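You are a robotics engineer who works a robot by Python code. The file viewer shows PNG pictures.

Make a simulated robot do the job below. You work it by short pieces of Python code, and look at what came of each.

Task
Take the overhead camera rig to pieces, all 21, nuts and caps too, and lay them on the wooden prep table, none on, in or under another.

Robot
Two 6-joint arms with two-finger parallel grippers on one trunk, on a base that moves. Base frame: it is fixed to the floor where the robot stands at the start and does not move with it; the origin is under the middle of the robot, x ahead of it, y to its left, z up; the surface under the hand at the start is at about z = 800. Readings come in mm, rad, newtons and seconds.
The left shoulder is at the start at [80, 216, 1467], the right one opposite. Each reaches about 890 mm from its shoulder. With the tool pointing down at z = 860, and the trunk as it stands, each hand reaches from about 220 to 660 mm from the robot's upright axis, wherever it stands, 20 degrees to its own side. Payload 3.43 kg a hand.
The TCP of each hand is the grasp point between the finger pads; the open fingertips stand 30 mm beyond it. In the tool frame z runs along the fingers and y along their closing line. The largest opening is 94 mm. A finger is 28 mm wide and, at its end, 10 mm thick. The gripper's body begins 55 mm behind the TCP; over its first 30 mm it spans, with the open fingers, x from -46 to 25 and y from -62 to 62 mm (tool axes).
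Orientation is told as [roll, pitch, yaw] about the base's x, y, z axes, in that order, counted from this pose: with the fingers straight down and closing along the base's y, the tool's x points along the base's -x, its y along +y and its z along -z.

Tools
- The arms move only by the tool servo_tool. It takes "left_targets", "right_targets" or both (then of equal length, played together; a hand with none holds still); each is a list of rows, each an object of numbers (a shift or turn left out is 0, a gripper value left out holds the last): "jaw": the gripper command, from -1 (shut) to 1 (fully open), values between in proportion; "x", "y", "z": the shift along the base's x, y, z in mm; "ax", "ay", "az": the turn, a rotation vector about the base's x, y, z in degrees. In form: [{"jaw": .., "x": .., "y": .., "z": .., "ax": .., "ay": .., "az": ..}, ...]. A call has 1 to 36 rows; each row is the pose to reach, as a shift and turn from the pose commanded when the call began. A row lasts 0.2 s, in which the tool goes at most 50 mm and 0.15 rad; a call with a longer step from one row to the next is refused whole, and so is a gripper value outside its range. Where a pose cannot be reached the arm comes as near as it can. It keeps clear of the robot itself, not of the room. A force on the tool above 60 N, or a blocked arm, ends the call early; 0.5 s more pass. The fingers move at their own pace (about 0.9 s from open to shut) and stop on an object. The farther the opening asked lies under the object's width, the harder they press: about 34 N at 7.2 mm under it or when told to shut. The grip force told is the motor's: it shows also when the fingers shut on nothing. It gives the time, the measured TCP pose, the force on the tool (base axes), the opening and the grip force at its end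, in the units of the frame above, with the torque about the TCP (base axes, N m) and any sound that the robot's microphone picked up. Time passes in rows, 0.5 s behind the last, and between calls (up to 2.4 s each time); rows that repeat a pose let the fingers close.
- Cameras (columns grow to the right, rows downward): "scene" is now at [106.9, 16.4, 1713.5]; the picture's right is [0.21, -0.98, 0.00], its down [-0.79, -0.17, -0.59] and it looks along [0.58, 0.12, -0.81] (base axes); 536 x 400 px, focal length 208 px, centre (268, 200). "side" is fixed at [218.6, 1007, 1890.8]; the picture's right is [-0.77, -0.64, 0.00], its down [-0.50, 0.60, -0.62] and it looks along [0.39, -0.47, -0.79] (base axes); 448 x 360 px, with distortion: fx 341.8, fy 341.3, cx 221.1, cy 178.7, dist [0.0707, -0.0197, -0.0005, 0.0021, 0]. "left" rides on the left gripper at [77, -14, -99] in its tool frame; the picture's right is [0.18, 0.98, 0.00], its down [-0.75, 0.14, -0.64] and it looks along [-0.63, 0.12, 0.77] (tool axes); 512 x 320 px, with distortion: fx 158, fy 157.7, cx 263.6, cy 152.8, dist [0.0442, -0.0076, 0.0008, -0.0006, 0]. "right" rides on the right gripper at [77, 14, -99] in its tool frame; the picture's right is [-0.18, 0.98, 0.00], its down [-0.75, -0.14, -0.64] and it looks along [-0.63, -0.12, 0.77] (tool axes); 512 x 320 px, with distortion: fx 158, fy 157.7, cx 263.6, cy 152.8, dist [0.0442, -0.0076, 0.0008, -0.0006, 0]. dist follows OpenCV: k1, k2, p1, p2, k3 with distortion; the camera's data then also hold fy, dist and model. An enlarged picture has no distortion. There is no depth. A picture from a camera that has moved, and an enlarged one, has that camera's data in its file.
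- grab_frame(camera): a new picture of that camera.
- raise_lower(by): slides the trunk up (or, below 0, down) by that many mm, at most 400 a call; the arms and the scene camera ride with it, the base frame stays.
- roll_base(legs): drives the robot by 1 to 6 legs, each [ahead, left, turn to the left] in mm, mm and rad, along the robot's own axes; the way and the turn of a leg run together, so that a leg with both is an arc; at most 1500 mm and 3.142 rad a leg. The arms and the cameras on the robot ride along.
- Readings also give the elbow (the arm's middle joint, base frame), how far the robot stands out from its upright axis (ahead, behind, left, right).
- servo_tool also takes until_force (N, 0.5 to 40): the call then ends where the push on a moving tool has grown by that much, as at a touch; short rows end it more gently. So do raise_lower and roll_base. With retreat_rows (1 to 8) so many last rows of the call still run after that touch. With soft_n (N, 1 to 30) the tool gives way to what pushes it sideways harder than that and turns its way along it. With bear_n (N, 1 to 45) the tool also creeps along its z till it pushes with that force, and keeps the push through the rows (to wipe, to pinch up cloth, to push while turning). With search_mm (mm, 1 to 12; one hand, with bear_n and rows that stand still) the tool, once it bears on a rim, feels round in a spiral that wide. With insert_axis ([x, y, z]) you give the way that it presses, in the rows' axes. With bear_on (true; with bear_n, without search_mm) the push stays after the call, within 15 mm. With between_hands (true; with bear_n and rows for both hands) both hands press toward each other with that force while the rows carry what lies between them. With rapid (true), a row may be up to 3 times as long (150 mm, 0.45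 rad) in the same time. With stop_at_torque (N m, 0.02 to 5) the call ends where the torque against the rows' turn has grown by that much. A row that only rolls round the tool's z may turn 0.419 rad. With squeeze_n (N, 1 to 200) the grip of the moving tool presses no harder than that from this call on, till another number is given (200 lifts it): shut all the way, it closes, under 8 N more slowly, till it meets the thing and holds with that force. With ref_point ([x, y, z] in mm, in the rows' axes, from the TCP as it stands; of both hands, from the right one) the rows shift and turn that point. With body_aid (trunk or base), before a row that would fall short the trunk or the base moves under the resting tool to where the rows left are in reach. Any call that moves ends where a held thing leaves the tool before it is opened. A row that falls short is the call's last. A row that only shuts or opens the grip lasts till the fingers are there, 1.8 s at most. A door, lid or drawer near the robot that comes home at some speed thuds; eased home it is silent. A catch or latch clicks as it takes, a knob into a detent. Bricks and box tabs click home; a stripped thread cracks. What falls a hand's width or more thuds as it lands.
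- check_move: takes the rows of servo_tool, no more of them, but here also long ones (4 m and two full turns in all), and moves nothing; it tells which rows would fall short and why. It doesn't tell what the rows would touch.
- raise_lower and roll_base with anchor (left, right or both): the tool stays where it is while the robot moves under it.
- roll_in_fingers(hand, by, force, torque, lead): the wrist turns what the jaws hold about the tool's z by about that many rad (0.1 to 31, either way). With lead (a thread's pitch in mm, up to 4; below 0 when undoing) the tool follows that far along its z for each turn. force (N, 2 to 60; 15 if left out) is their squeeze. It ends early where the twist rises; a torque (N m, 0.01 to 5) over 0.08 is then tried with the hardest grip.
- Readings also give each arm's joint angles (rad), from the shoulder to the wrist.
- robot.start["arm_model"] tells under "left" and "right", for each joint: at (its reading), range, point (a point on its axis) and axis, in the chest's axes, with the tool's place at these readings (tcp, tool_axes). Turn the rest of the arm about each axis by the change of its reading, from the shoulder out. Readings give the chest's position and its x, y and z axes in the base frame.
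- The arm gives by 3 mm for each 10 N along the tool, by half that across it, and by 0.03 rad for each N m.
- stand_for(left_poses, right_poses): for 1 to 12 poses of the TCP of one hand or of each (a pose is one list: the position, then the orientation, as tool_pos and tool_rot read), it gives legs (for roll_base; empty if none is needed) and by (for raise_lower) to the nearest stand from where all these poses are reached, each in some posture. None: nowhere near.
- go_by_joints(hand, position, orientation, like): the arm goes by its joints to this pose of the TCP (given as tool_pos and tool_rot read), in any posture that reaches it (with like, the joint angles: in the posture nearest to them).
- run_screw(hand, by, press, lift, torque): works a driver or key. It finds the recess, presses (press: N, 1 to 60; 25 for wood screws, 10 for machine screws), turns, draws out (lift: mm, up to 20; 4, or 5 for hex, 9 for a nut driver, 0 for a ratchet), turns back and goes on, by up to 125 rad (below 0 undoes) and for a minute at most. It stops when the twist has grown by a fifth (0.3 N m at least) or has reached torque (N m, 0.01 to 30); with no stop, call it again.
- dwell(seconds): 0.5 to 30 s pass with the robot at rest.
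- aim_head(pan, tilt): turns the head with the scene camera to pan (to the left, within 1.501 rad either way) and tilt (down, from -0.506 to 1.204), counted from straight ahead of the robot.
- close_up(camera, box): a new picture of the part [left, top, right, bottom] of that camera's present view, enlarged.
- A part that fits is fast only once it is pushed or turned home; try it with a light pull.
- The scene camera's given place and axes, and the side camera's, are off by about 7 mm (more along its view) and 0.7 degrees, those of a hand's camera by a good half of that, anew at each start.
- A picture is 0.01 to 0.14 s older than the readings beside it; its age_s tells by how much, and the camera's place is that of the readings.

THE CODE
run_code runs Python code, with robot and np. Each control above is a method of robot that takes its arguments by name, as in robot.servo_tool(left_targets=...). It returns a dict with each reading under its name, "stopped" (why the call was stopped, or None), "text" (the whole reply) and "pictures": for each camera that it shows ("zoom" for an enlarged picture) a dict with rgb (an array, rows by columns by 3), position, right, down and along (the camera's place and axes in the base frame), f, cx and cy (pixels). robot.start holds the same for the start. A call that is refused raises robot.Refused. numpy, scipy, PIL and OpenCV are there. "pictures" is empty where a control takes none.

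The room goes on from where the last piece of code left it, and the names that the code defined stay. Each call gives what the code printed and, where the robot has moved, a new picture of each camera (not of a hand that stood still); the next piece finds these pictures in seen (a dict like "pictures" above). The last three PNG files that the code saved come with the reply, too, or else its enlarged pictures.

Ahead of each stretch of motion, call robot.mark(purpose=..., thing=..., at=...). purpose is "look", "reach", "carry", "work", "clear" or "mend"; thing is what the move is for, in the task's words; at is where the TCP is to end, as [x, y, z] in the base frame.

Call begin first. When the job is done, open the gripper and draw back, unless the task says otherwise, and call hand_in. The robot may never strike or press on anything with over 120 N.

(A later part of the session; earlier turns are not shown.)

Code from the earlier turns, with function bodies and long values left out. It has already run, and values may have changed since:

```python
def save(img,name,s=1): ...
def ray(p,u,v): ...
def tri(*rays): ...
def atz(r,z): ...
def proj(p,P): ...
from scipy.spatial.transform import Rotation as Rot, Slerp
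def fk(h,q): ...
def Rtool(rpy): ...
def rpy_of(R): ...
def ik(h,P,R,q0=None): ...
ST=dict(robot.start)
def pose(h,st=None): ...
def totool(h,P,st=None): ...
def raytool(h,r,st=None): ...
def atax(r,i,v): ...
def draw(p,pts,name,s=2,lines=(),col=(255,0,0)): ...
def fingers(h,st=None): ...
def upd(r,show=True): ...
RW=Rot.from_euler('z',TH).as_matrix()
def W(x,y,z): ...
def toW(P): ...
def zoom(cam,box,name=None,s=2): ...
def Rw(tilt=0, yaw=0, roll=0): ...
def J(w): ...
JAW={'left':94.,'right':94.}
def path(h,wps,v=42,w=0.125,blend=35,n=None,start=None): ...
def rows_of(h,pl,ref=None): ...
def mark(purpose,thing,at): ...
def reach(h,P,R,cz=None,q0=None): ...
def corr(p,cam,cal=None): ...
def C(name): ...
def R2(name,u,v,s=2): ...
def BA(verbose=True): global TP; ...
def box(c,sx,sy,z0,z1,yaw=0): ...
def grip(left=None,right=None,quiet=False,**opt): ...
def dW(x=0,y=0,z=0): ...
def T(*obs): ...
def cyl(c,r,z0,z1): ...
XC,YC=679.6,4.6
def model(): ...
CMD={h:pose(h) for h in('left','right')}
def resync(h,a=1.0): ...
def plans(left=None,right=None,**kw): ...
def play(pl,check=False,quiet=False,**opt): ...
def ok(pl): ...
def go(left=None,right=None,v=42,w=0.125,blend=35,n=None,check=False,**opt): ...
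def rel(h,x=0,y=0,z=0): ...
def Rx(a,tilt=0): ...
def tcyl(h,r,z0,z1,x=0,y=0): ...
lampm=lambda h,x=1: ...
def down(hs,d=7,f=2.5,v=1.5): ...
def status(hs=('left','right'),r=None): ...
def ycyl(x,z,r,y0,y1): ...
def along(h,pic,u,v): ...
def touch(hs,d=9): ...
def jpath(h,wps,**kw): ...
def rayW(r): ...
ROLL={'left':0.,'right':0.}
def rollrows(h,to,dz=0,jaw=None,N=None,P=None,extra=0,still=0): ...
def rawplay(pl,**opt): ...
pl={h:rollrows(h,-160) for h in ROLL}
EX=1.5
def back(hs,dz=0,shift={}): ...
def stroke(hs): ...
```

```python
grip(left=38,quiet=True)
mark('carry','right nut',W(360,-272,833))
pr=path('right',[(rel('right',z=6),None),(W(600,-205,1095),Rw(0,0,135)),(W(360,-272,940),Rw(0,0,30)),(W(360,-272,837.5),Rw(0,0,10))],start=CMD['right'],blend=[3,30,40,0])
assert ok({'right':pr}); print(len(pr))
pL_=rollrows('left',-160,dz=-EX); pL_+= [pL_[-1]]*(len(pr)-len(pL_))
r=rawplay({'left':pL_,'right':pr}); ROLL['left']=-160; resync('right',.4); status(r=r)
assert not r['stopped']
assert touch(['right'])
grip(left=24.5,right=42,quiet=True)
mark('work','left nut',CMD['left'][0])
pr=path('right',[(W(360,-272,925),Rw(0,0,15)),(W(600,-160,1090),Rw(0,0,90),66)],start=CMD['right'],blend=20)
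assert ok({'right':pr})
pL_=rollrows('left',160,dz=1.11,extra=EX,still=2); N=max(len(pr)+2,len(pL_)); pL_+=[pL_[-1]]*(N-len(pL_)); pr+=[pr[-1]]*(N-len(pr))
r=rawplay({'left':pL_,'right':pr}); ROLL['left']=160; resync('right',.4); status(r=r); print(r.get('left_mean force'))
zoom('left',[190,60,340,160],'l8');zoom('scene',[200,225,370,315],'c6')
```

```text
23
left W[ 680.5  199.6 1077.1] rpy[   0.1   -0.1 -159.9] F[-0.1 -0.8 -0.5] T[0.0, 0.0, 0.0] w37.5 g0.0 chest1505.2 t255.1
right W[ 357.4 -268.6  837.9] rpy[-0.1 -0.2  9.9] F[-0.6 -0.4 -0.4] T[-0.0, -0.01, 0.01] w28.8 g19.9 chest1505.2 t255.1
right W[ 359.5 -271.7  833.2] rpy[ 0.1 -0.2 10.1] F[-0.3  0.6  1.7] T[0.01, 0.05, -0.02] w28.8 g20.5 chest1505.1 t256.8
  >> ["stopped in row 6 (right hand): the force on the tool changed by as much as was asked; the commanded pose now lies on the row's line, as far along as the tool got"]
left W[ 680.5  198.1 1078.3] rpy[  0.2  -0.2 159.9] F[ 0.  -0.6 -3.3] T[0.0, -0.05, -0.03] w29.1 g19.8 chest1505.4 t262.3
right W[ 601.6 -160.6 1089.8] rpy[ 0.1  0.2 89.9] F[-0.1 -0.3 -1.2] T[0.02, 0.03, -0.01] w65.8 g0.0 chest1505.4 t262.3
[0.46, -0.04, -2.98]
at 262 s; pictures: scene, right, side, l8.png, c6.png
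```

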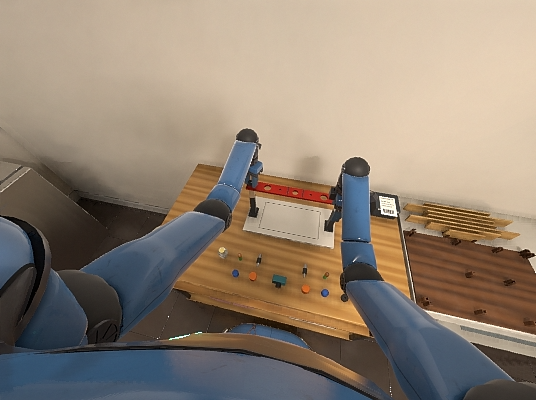

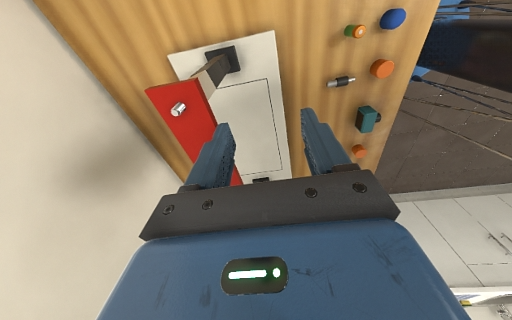

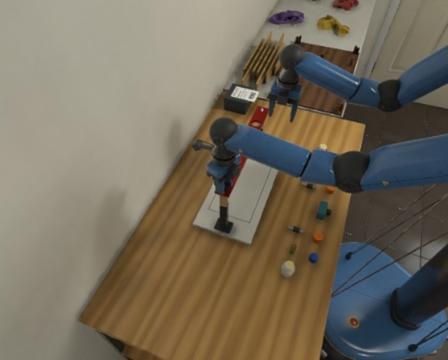

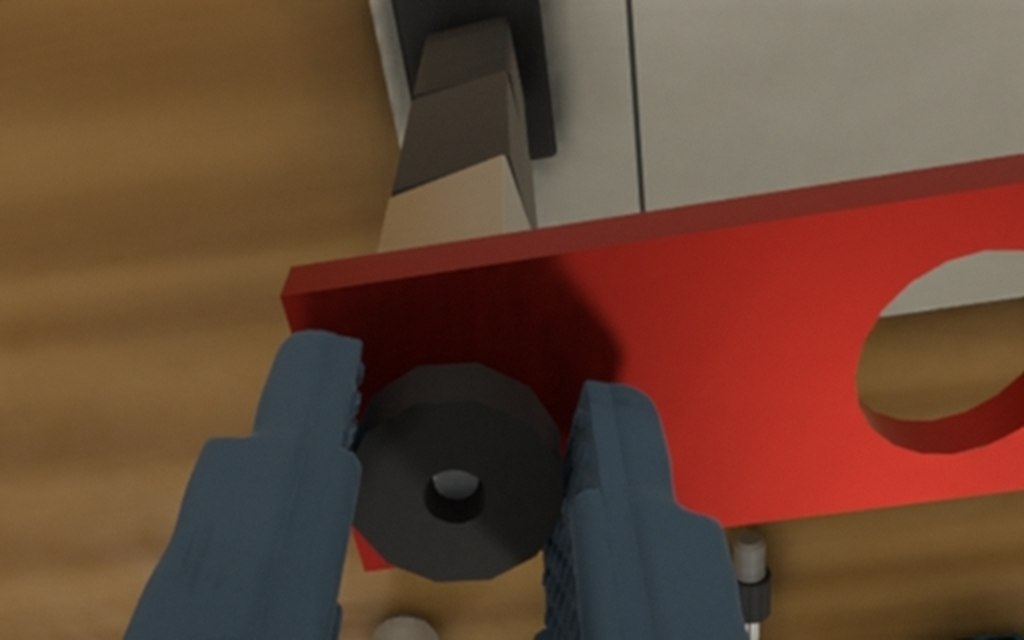

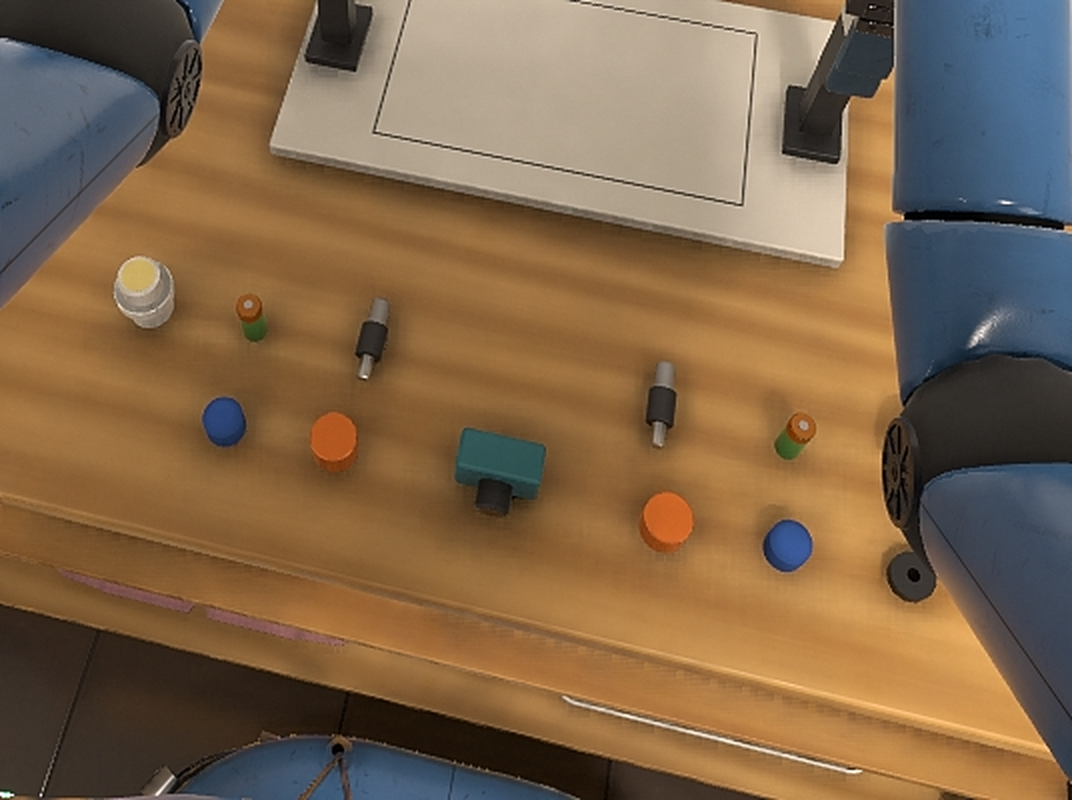

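```python
print('board FL',toW(atz(R2('c6',271,148),818.8)),'FR',toW(atz(R2('c6',842,260),818.8)),'mics',toW(atz(R2('c6',381,299),812)),toW(atz(R2('c6',665,362),812)))
for i in range(5):
    grip(left=38,quiet=True)
    back(['left'],dz=-EX+0.2)
    F=stroke(['left'])
    if F['left'][2]>-1.2: break
zoom('left',[190,60,340,160],'l8');
```

```text
board FL [567.6 226.4 818.8] FR [ 569.2 -217.   818.8] mics [468.1 113.4 812. ] [466.1 -96.8 812. ]
left F [-0.4 -0.5 -3. ] pos [ 681.4  199.9 1078.9] w 28.6 g 16.3 Tz 0.0 270.6 []
left F [-0.4 -0.6 -3.3] pos [ 679.8  199.  1081.5] w 28.8 g 19.7 Tz 0.0 279.5 []
left F [-0.6  0.4 -0.2] pos [ 681.4  199.6 1081.9] w 29.0 g 19.8 Tz 0.01 288.3 []
at 288 s; pictures: scene, left, side, l8.png
```

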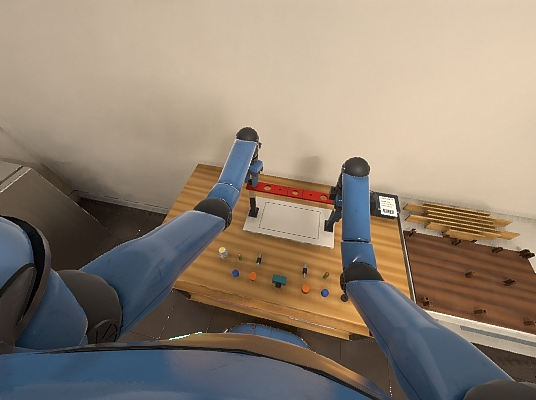

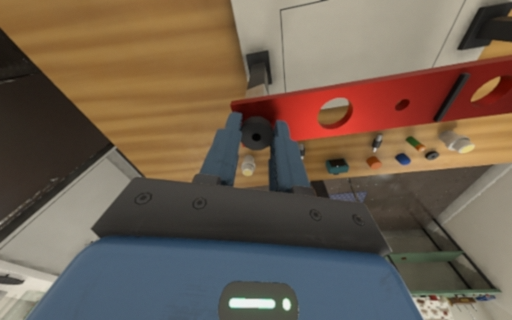

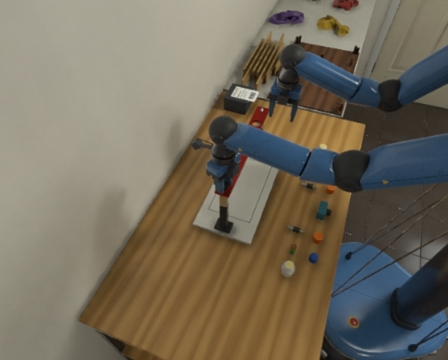

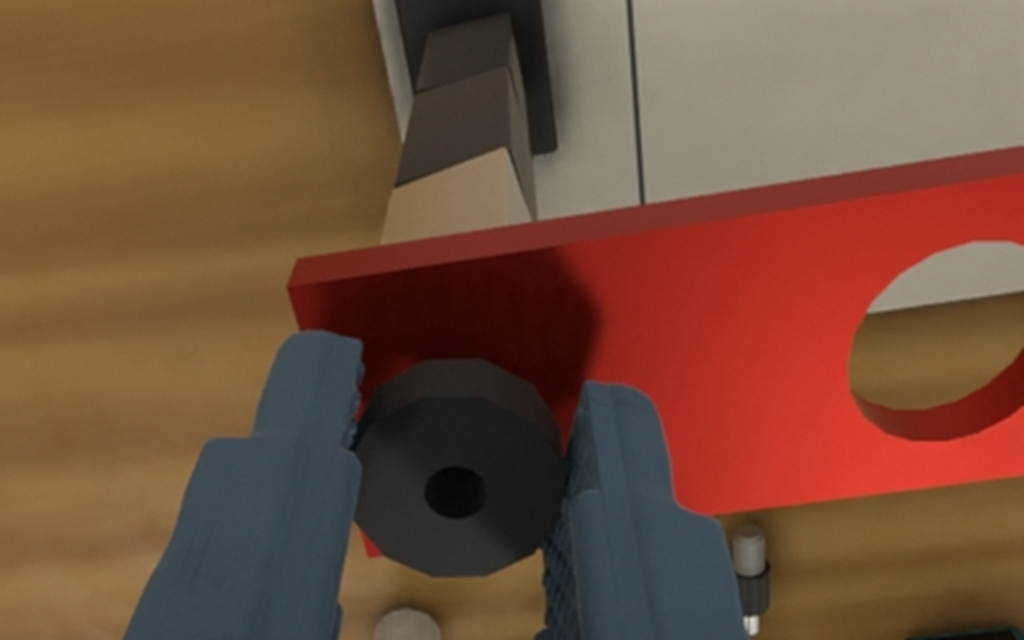

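```python
mark('work','left nut',rel('left',z=14))
r=go(left=[(rel('left',z=14),None)],v=3,until_force=4)
assert not r['stopped']
mark('carry','left nut',W(356,282,833))
r=go(left=[(rel('left',z=7),None),(W(600,215,1098),Rw(0,0,140)),(W(356,282,950),Rw(0,0,90)),(W(356,282,837),None)],blend=[3,30,30,0])
assert touch(['left'])
mark('clear','left nut',rel('left',z=80))
grip(left=42,quiet=True)
mark('reach','beam',W(680,YC+160,1056))
r=go(left=[(W(356,282,945),None),(W(600,YC+160,1098),Rw(0,0,90),68),(W(680,YC+160,1098),None)],
     right=[(W(679.5,YC-160,1098),Rw(0,0,90),68)],blend=[25,25,0])
zoom('right',[140,40,390,190],'r8');draw(C('r8'),[],'r8.png',lines=box((XC,YC),47.5,428,1033.2,1043))
zoom('left',[140,40,390,190],'l8');draw(C('l8'),[],'l8.png',lines=box((XC,YC),47.5,428,1033.2,1043))
```

```text
left W[ 680.9  199.3 1097.7] rpy[  0.   -0.3 159.8] F[0.2 0.2 0.3] T[-0.02, 0.01, -0.02] w29.0 g20.1 chest1505.0 t290.2
left W[356.5 282.4 836.7] rpy[ 0.2  0.1 90.2] F[ 0.3  0.  -0.2] T[-0.03, -0.0, 0.03] w29.0 g20.0 chest1505.5 t293.6
left W[355.7 284.6 833.1] rpy[ 0.2  0.1 90.2] F[-0.4 -0.1  0.9] T[0.04, 0.02, 0.02] w29.0 g19.8 chest1505.5 t295.1
  >> ["stopped in row 5 (left hand): the force on the tool changed by as much as was asked; the commanded pose now lies on the row's line, as far along as the tool got"]
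left W[ 678.8  162.  1100.5] rpy[ 0.  -0.3 89.8] F[0.3 0.7 0.4] T[-0.02, -0.0, -0.01] w68.0 g0.0 chest1505.5 t299.1
right W[ 679.3 -155.1 1099.4] rpy[ 0.1  0.2 89.9] F[0.3 0.4 0.7] T[-0.03, 0.02, 0.0] w68.7 g0.1 chest1505.5 t299.1
at 299 s; pictures: scene, right, left, side, r8.png, l8.png
```

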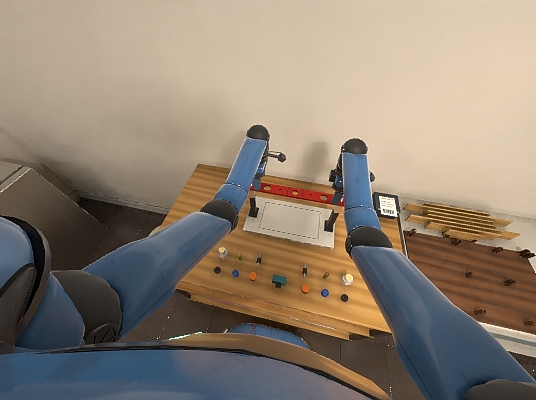

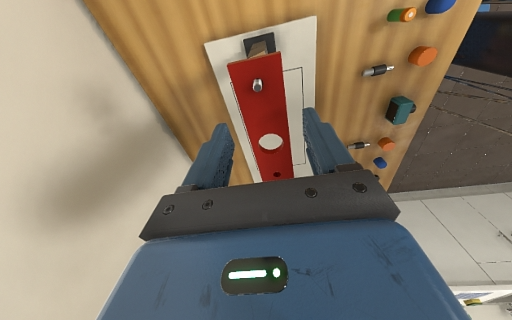

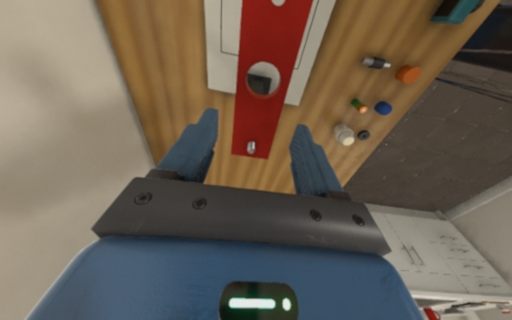

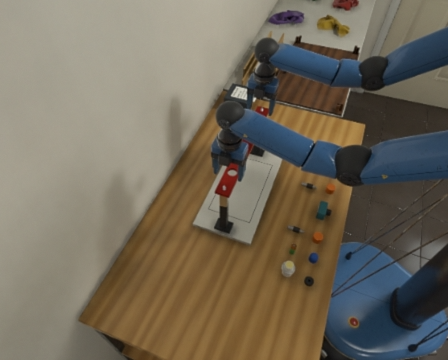

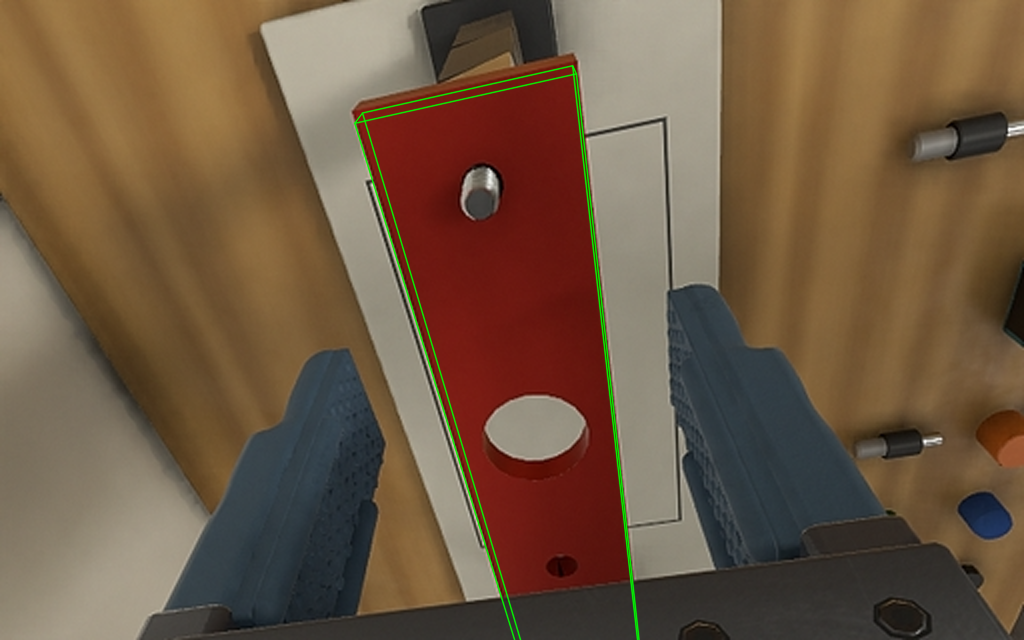

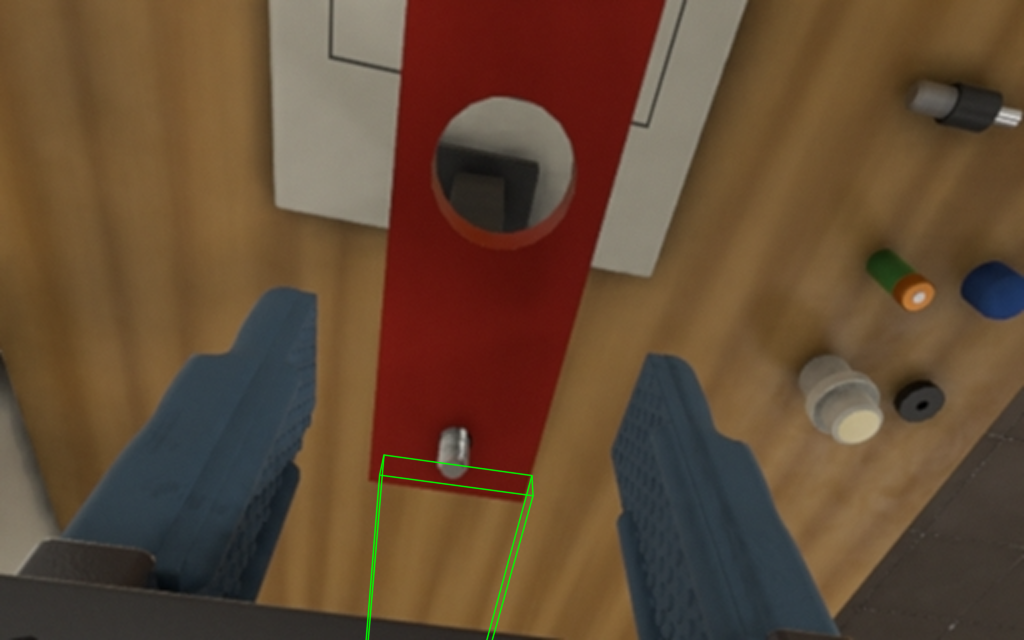

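```python
r=go(left=[(W(681.5,YC+158,1063.8),Rw(0,0,90),62)],right=[(W(679.5,YC-160,1063.8),Rw(0,0,90),62)],v=18)
grip(0,0)
mark('work','beam',rel('left',z=34))
r=go(left=[(rel('left',z=34),None)],right=[(rel('right',z=34),None)],v=5,until_force=8)
zoom('scene',[240,165,360,240],'c6')
```

```text
left W[ 681.4  163.6 1063. ] rpy[ 0.   0.1 89.8] F[ 0.7 -0.7  0.1] T[0.01, 0.01, 0.03] w62.2 g0.1 chest1505.5 t300.4
right W[ 680.3 -155.9 1065.1] rpy[ 0.1  0.2 89.9] F[-0.4 -0.5 -0.2] T[0.02, 0.0, -0.03] w61.9 g0.0 chest1505.5 t300.4
left W[ 681.2  162.8 1062. ] rpy[ 0.   0.2 90.1] F[-1.1  0.6 -1.3] T[0.05, -0.09, -0.01] w47.6 g33.7 chest1505.5 t301.9
right W[ 680.3 -156.  1065.2] rpy[ 0.1  0.1 89.8] F[0.6 0.3 1.6] T[-0.0, 0.12, -0.02] w47.8 g33.5 chest1505.5 t301.9
left W[ 681.9  164.3 1093.3] rpy[-0.1  0.3 89.8] F[-1.   1.4 -1.5] T[-0.06, 0.06, -0.22] w47.6 g33.7 chest1505.1 t304.2
right W[ 680.3 -156.  1099.7] rpy[ 0.1  0.4 89.5] F[ 1.6 -0.4 -2. ] T[-0.12, -0.02, -0.17] w47.8 g34.5 chest1505.1 t304.2
at 304 s; pictures: scene, right, left, side, c6.png
```

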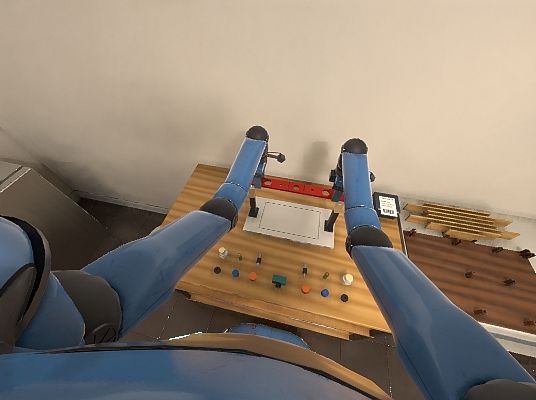

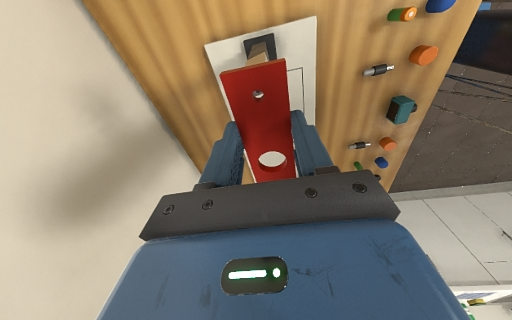

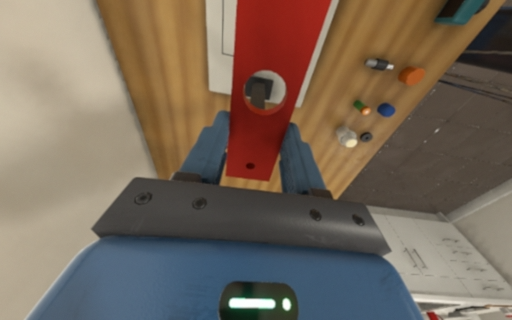

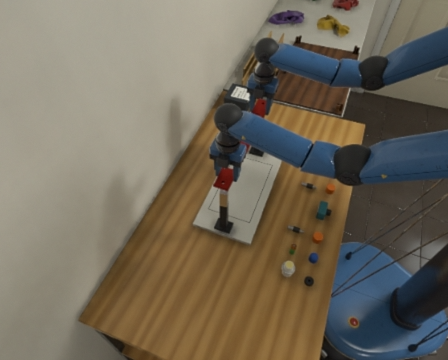

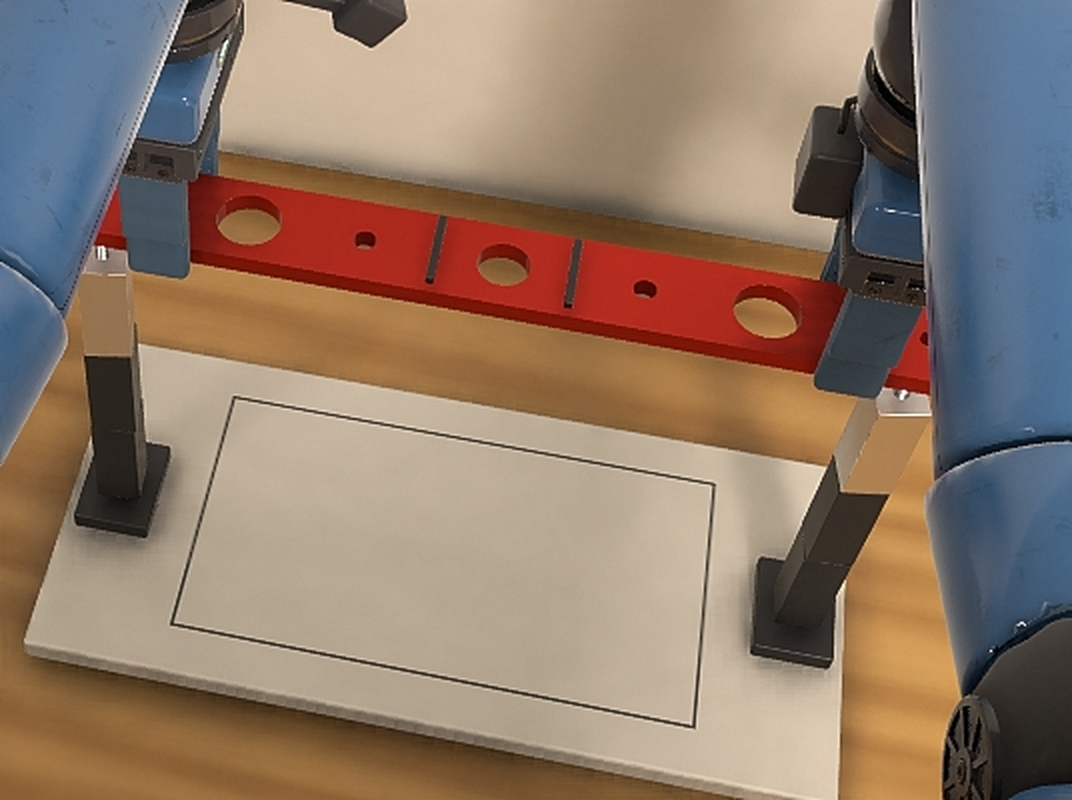

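```python
mark('carry','beam',W(519,YC+158,831))
dzl=1097.5-toW(CMD['left'][0])[2]
wp=lambda h:[(rel(h,-75,0,1),None),(rel(h,-162,0,-150),None),(rel(h,-162,0,-262.5),None)]
print(toW(CMD['left'][0]),toW(CMD['right'][0]))
r=go(left=wp('left'),right=wp('right'),v=32,blend=[30,40,0])
assert touch(['left','right'])
zoom('scene',[220,215,370,300],'c6')
```

```text
[ 681.9  164.1 1093.9] [ 679.7 -155.5 1098.2]
left W[518.7 162.9 829.8] rpy[-0.3  0.7 89.6] F[-1.4 -3.4  0. ] T[-0.33, -0.13, -0.27] w47.6 g33.8 chest1505.4 t307.2
right W[ 515.3 -156.4  837.3] rpy[-0.1  0.4 89.4] F[ 2.   3.3 -2.8] T[-0.31, 0.11, -0.32] w47.8 g34.8 chest1505.4 t307.2
left W[518.8 163.  829.7] rpy[ 0.1  0.6 89.5] F[ 0.1 -1.6  2.5] T[0.04, 0.12, -0.02] w47.6 g33.6 chest1505.4 t308.1
right W[ 516.3 -156.8  835.5] rpy[ 0.2  0.3 89.4] F[ 0.4  1.6 -2.8] T[-0.23, -0.03, -0.02] w47.8 g34.1 chest1505.4 t308.1
  >> ["stopped in row 2 (left hand): the force on the tool changed by as much as was asked; the commanded pose now lies on the row's line, as far along as the tool got"]
right W[ 517.8 -155.9  834.2] rpy[ 0.2  0.1 89.5] F[ 2.1 -0.2 -2.1] T[-0.11, 0.21, -0.05] w47.8 g33.5 chest1505.3 t309.3
  >> ["stopped in row 3 (right hand): the force on the tool changed by as much as was asked; the commanded pose now lies on the row's line, as far along as the tool got"]
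at 309 s; pictures: scene, right, left, side, c6.png
```

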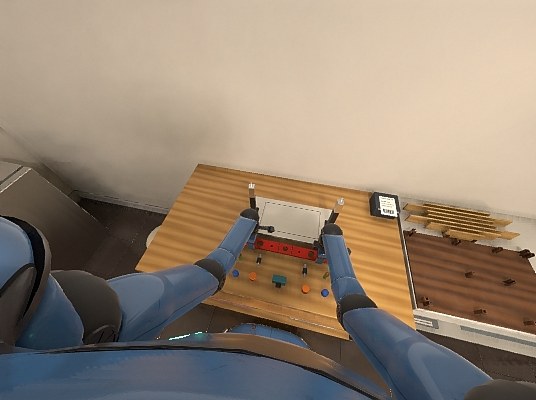

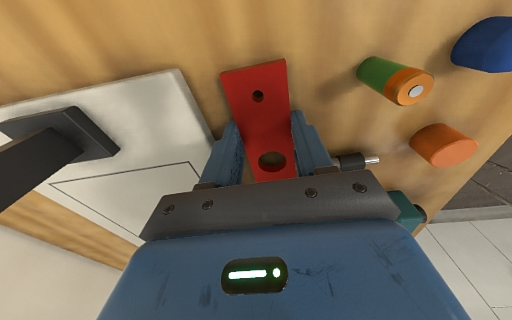

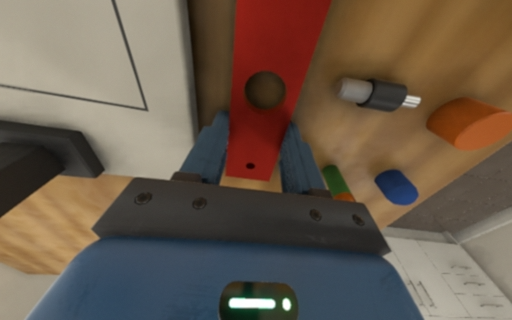

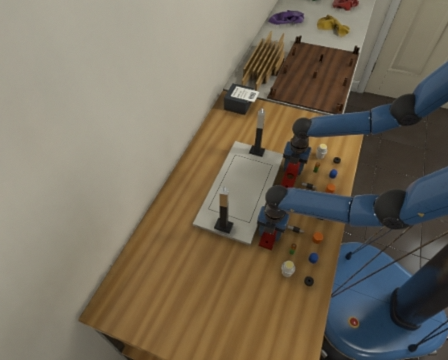

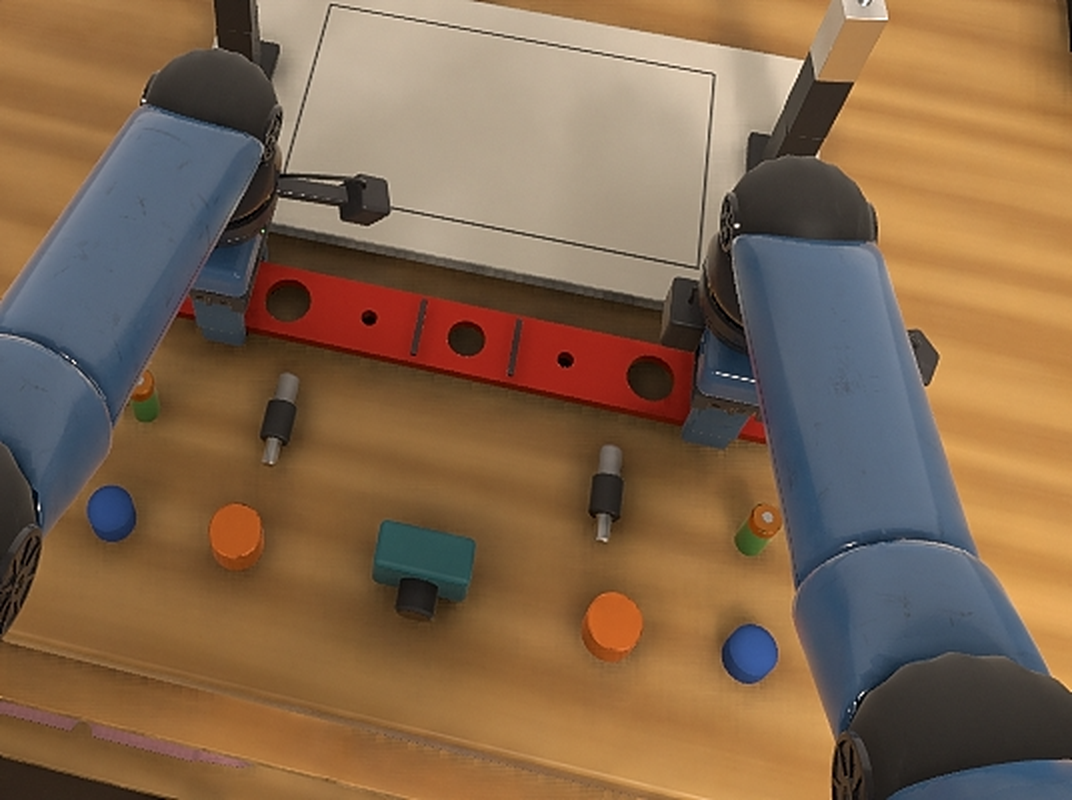

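```python
r=go(right=[(rel('right',z=-3),None)],v=1.5)
mark('clear','beam',rel('left',z=60))
grip(60,60)
resync('left',.7);resync('right',.7)
zoom('scene',[232,172,282,222],'a6');zoom('scene',[312,187,362,237],'b6');zoom('side',[195,95,295,240],'c7')
```

```text
right W[ 516.7 -156.7  833. ] rpy[ 0.2 -0.4 89.6] F[ 0.2 -0.4 -0.2] T[0.32, -0.08, -0.21] w47.8 g33.9 chest1505.7 t310.1
left W[518.6 163.3 829.7] rpy[-0.1  0.4 89.8] F[-0.3 -0.1  1. ] T[0.01, 0.05, 0.01] w59.8 g0.1 chest1505.7 t311.3
right W[ 515.8 -156.7  830.8] rpy[ 0.1  0.1 90.2] F[ 1.1 -0.5 -0.3] T[-0.01, 0.0, 0.01] w59.5 g0.0 chest1505.7 t311.3
at 311 s; pictures: scene, right, left, side, a6.png, b6.png, c7.png
```

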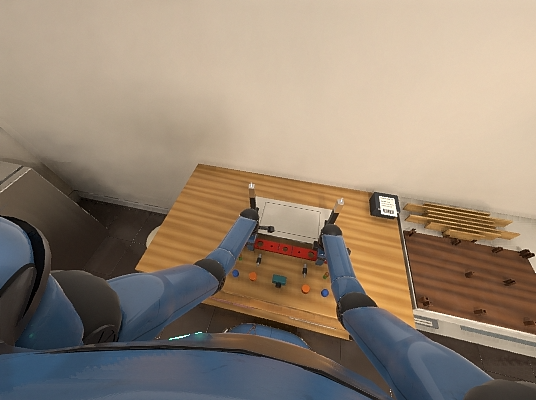

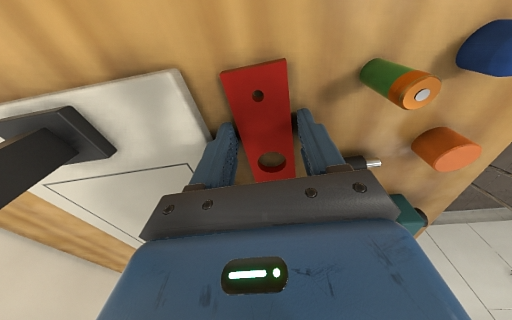

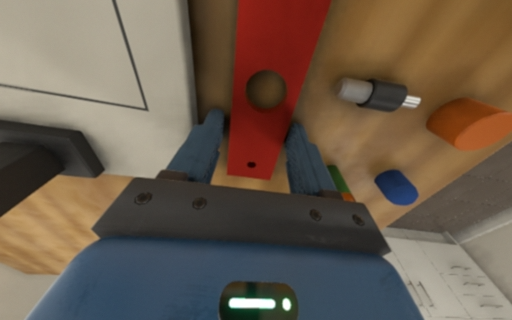

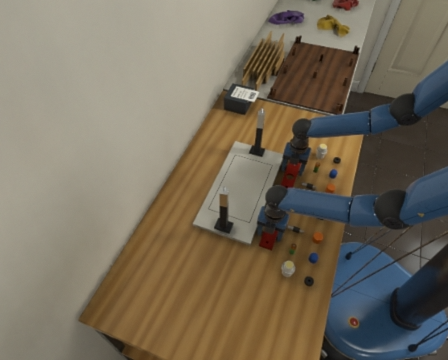

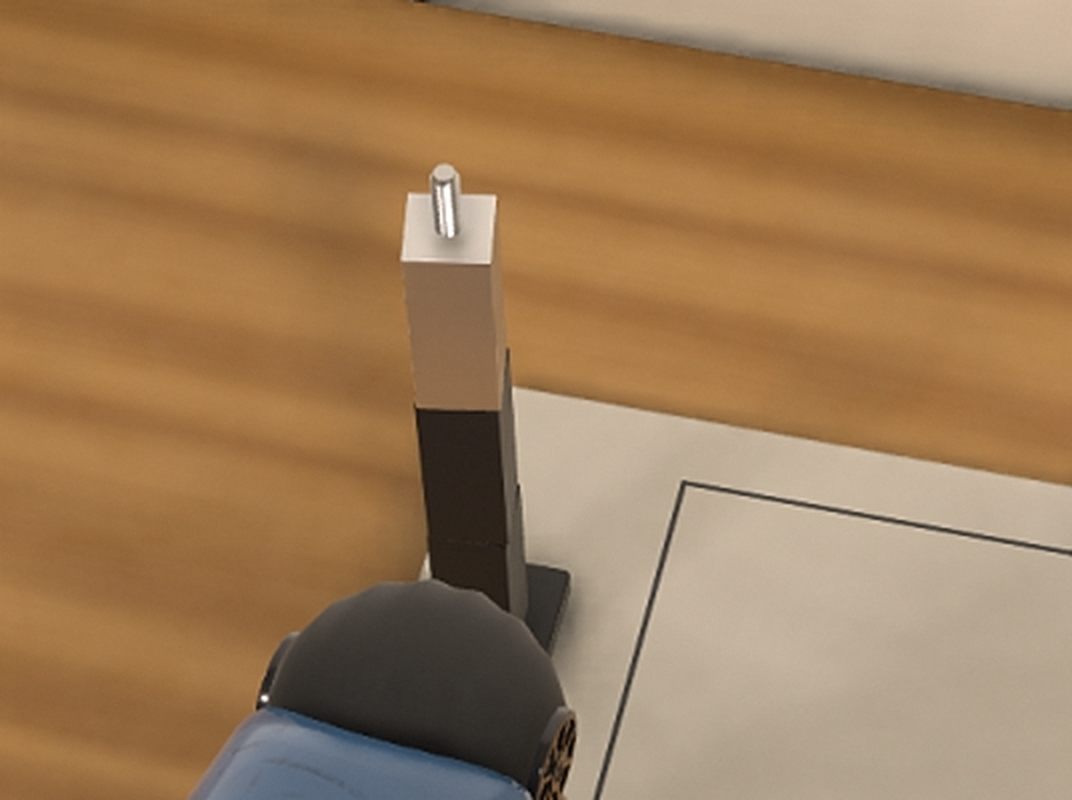

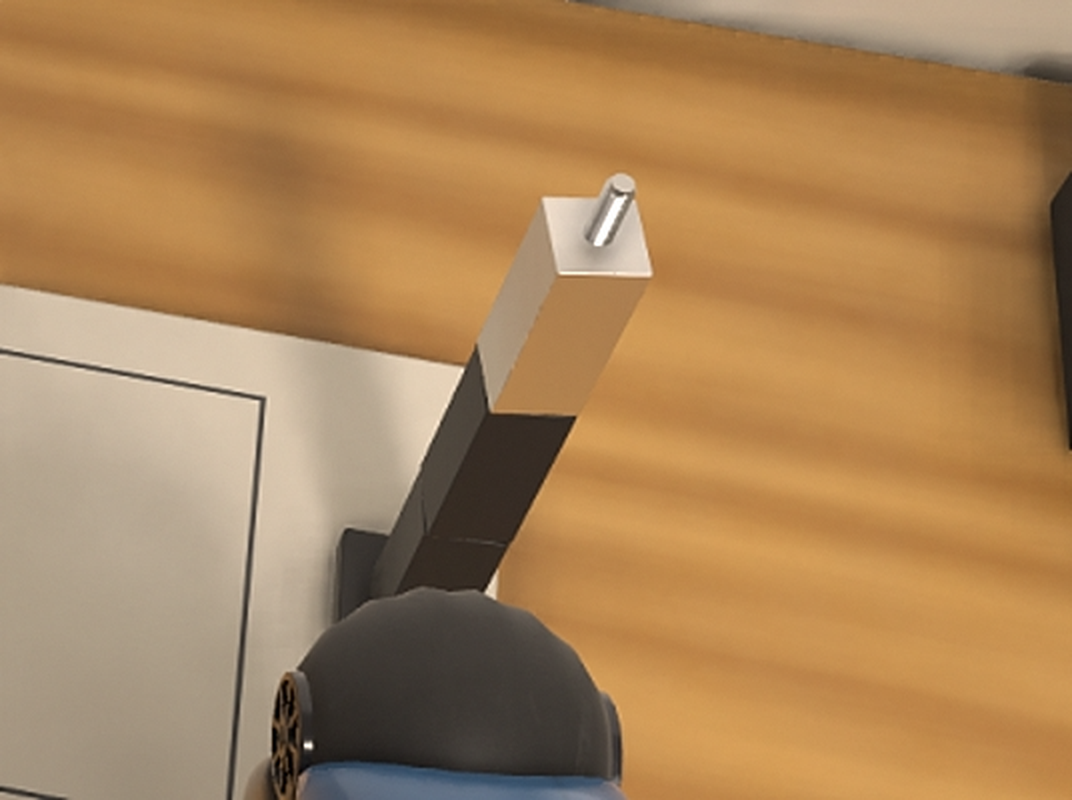

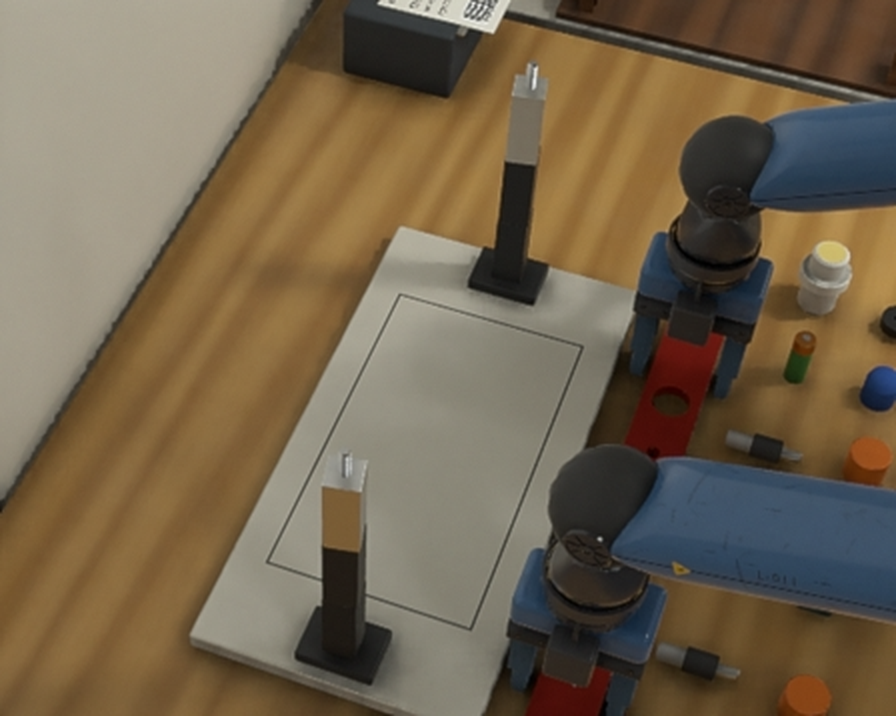

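```python
def sq(pic,pts,z):
    P=np.array([toW(atz(R2(pic,*p),z)) for p in pts]) # FL,FR,BR,BL
    f=(P[3]-P[0]+P[2]-P[1])/2; l=(P[0]-P[1]+P[3]-P[2])/2
    return P.mean(0),(np.degrees(np.arctan2(f[1],f[0]))+np.degrees(np.arctan2(-l[0],l[1])))/2,np.linalg.norm(f),np.linalg.norm(l)
sL=sq('a6',[(402,261),(492,263),(496,196),(408,194)],1033.3); sR=sq('b6',[(556,274),(652,275),(637,199),(543,198)],1033.3); print(sL,sR)
TI=50
def sgrasp(c,yaw,z,back=0):
    f=np.array([np.cos(np.radians(yaw)),np.sin(np.radians(yaw))]); p=np.array(c[:2])-(27+back)*f
    return W(p[0],p[1],z),Rw(TI,yaw)
wl=[(rel('left',z=75),None),(W(540,185,990),Rw(10,0,40)),(*sgrasp(sL[0],sL[1],1022,50),42),sgrasp(sL[0],sL[1],1020)]
wr=[(rel('right',z=75),None),(W(540,-190,990),Rw(10,0,40)),(*sgrasp(sR[0],sR[1],1022,50),42),sgrasp(sR[0],sR[1],1020)]
jpath('left',wl);jpath('right',wr)
mark('reach','top post sleeves',wl[-1][0])
r=go(left=wl,right=wr,blend=[25,40,15,0])
zoom('right',[160,50,370,190],'r8');draw(C('r8'),[],'r8.png',lines=box(sR[0],24,24,965.4,1033.3,sR[1]))
zoom('left',[160,50,370,190],'l8');draw(C('l8'),[],'l8.png',lines=box(sL[0],24,24,965.4,1033.3,sL[1]))
zoom('side',[195,95,295,240],'c7')
```

```text
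(array([ 679. ,  198.7, 1033.3]), np.float64(11.29321910068807), np.float64(24.280071755550388), np.float64(24.733519242474998)) (array([ 678.2, -189.8, 1033.3]), np.float64(10.378627953849456), np.float64(24.733722115478244), np.float64(24.98834181905901))
max step [0.02, 0.07, 0.0, 0.18, 0.05, 0.13, 0.13, 0.0] end [-0.13, 0.18, 0.0, 1.49, -0.33, -0.85, 0.43, 0.0]
max step [0.02, 0.07, 0.0, 0.17, 0.04, 0.13, 0.11, 0.0] end [0.02, 0.17, 0.0, 1.51, 0.21, -0.82, -0.27, 0.0]
left W[ 655.   192.6 1018.5] rpy[ -0.2 -50.3  11.5] F[-0.  -0.1  0. ] T[-0.02, -0.02, 0.03] w41.6 g0.1 chest1505.7 t316.3
right W[ 655.4 -193.1 1020.5] rpy[ -0.3 -50.   10.6] F[0.3 0.1 0. ] T[0.02, -0.02, -0.02] w41.5 g0.0 chest1505.7 t316.3
at 316 s; pictures: scene, right, left, side, r8.png, l8.png, c7.png
```

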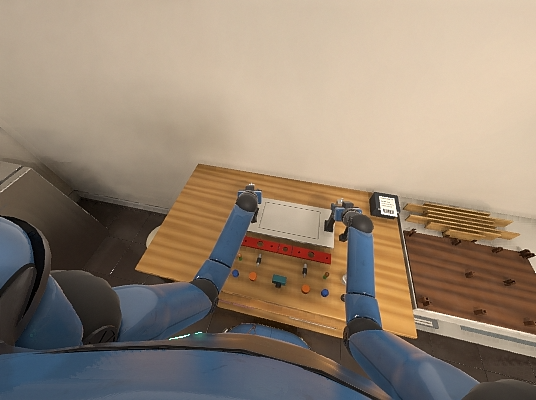

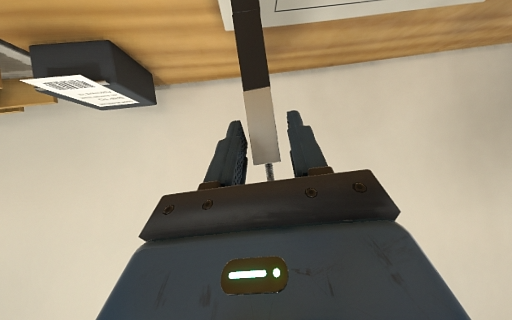

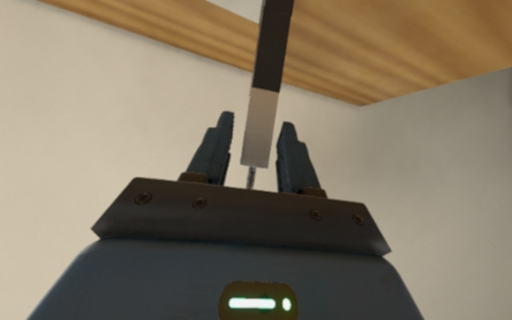

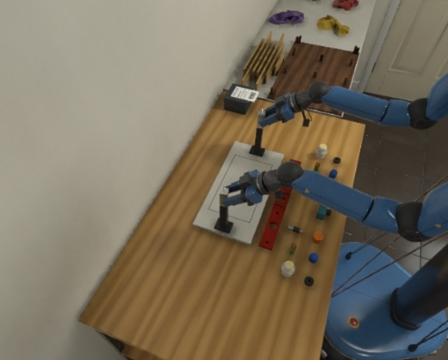

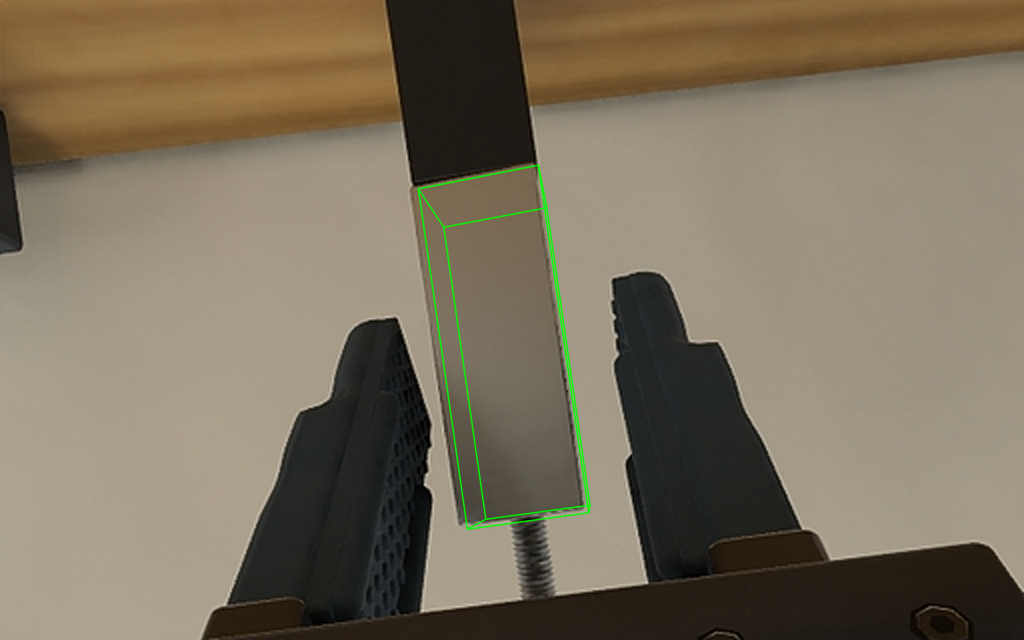

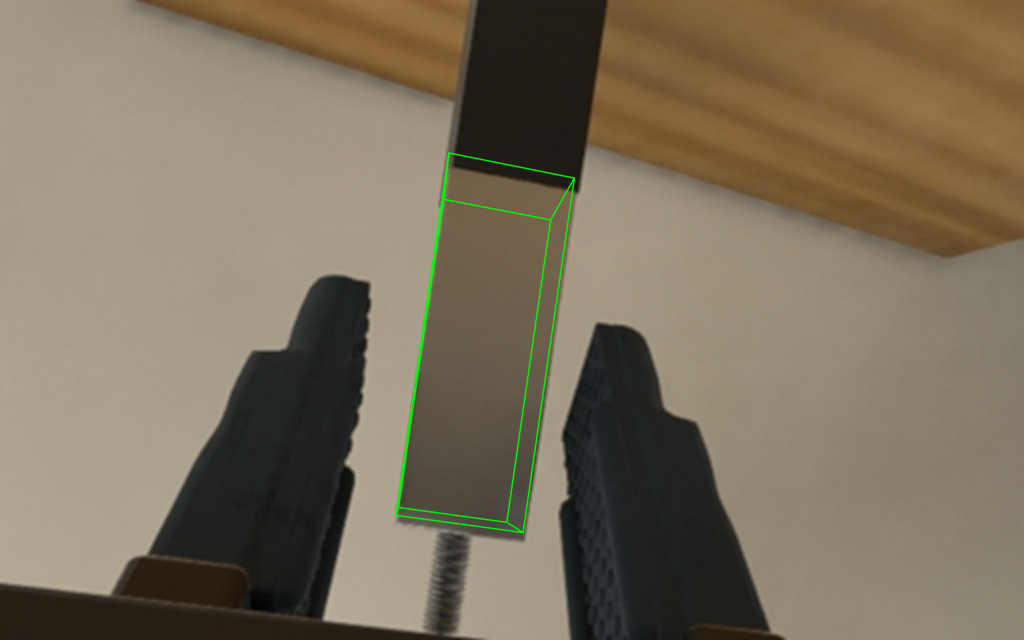

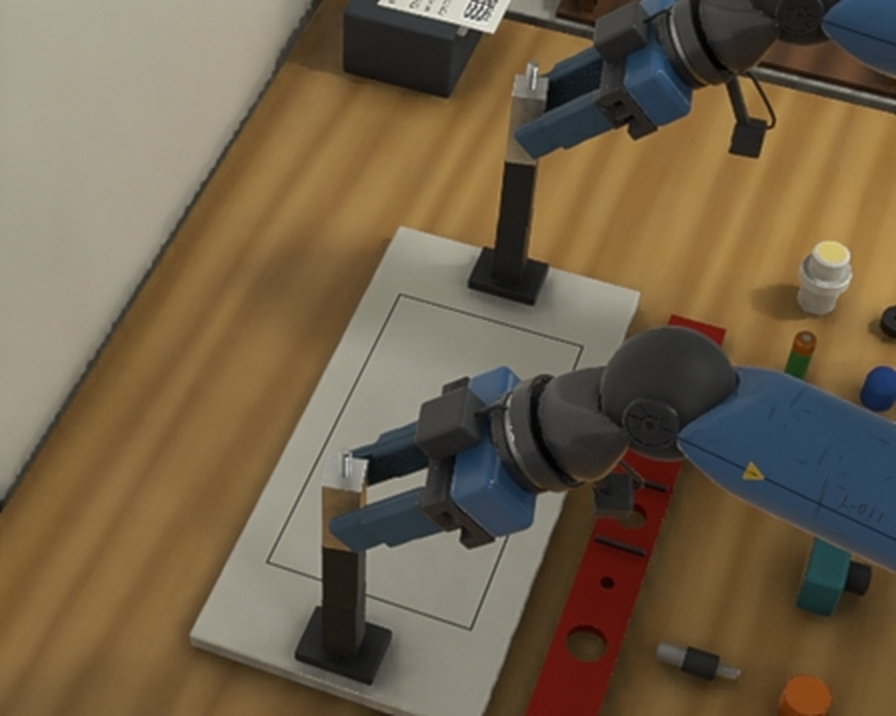

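```python
def close_at(left=None,right=None):
    d={h:p for h,p in (('left',left),('right',right)) if p is not None}
    return play({h:[(p,CMD[h][1],0)]*3 for h,p in d.items()})
r=close_at(rel('left',-2,0.5,2),rel('right',-3.3,-2.2,0))
mark('work','top post sleeves',rel('left',z=16))
r=go(left=[(rel('left',z=16),None)],right=[(rel('right',z=16),None)],v=3,until_force=10)
zoom('right',[160,0,370,140],'r8');zoom('left',[160,0,370,140],'l8');zoom('side',[195,95,295,240],'c7')
```

```text
left W[ 651.6  193.3 1020.8] rpy[ -0.2 -50.3  11.3] F[1.1 0.7 0.9] T[0.02, -0.15, -0.01] w24.1 g34.0 chest1505.9 t318.0
right W[ 651.  -196.7 1018.9] rpy[ -0.2 -49.8  10.6] F[ 0.2 -0.9 -0.9] T[0.0, 0.01, 0.0] w23.9 g33.8 chest1505.9 t318.0
left W[ 651.1  192.5 1037.9] rpy[ -0.1 -49.9  11.4] F[-0.   0.6 -3.3] T[-0.01, 0.08, -0.08] w24.1 g33.8 chest1505.9 t319.9
right W[ 650.5 -196.2 1034.9] rpy[ -0.3 -49.9  10.6] F[ 0.4  0.7 -0.7] T[0.01, 0.01, 0.0] w23.9 g34.0 chest1505.9 t319.9
at 320 s; pictures: scene, right, left, side, r8.png, l8.png, c7.png
```

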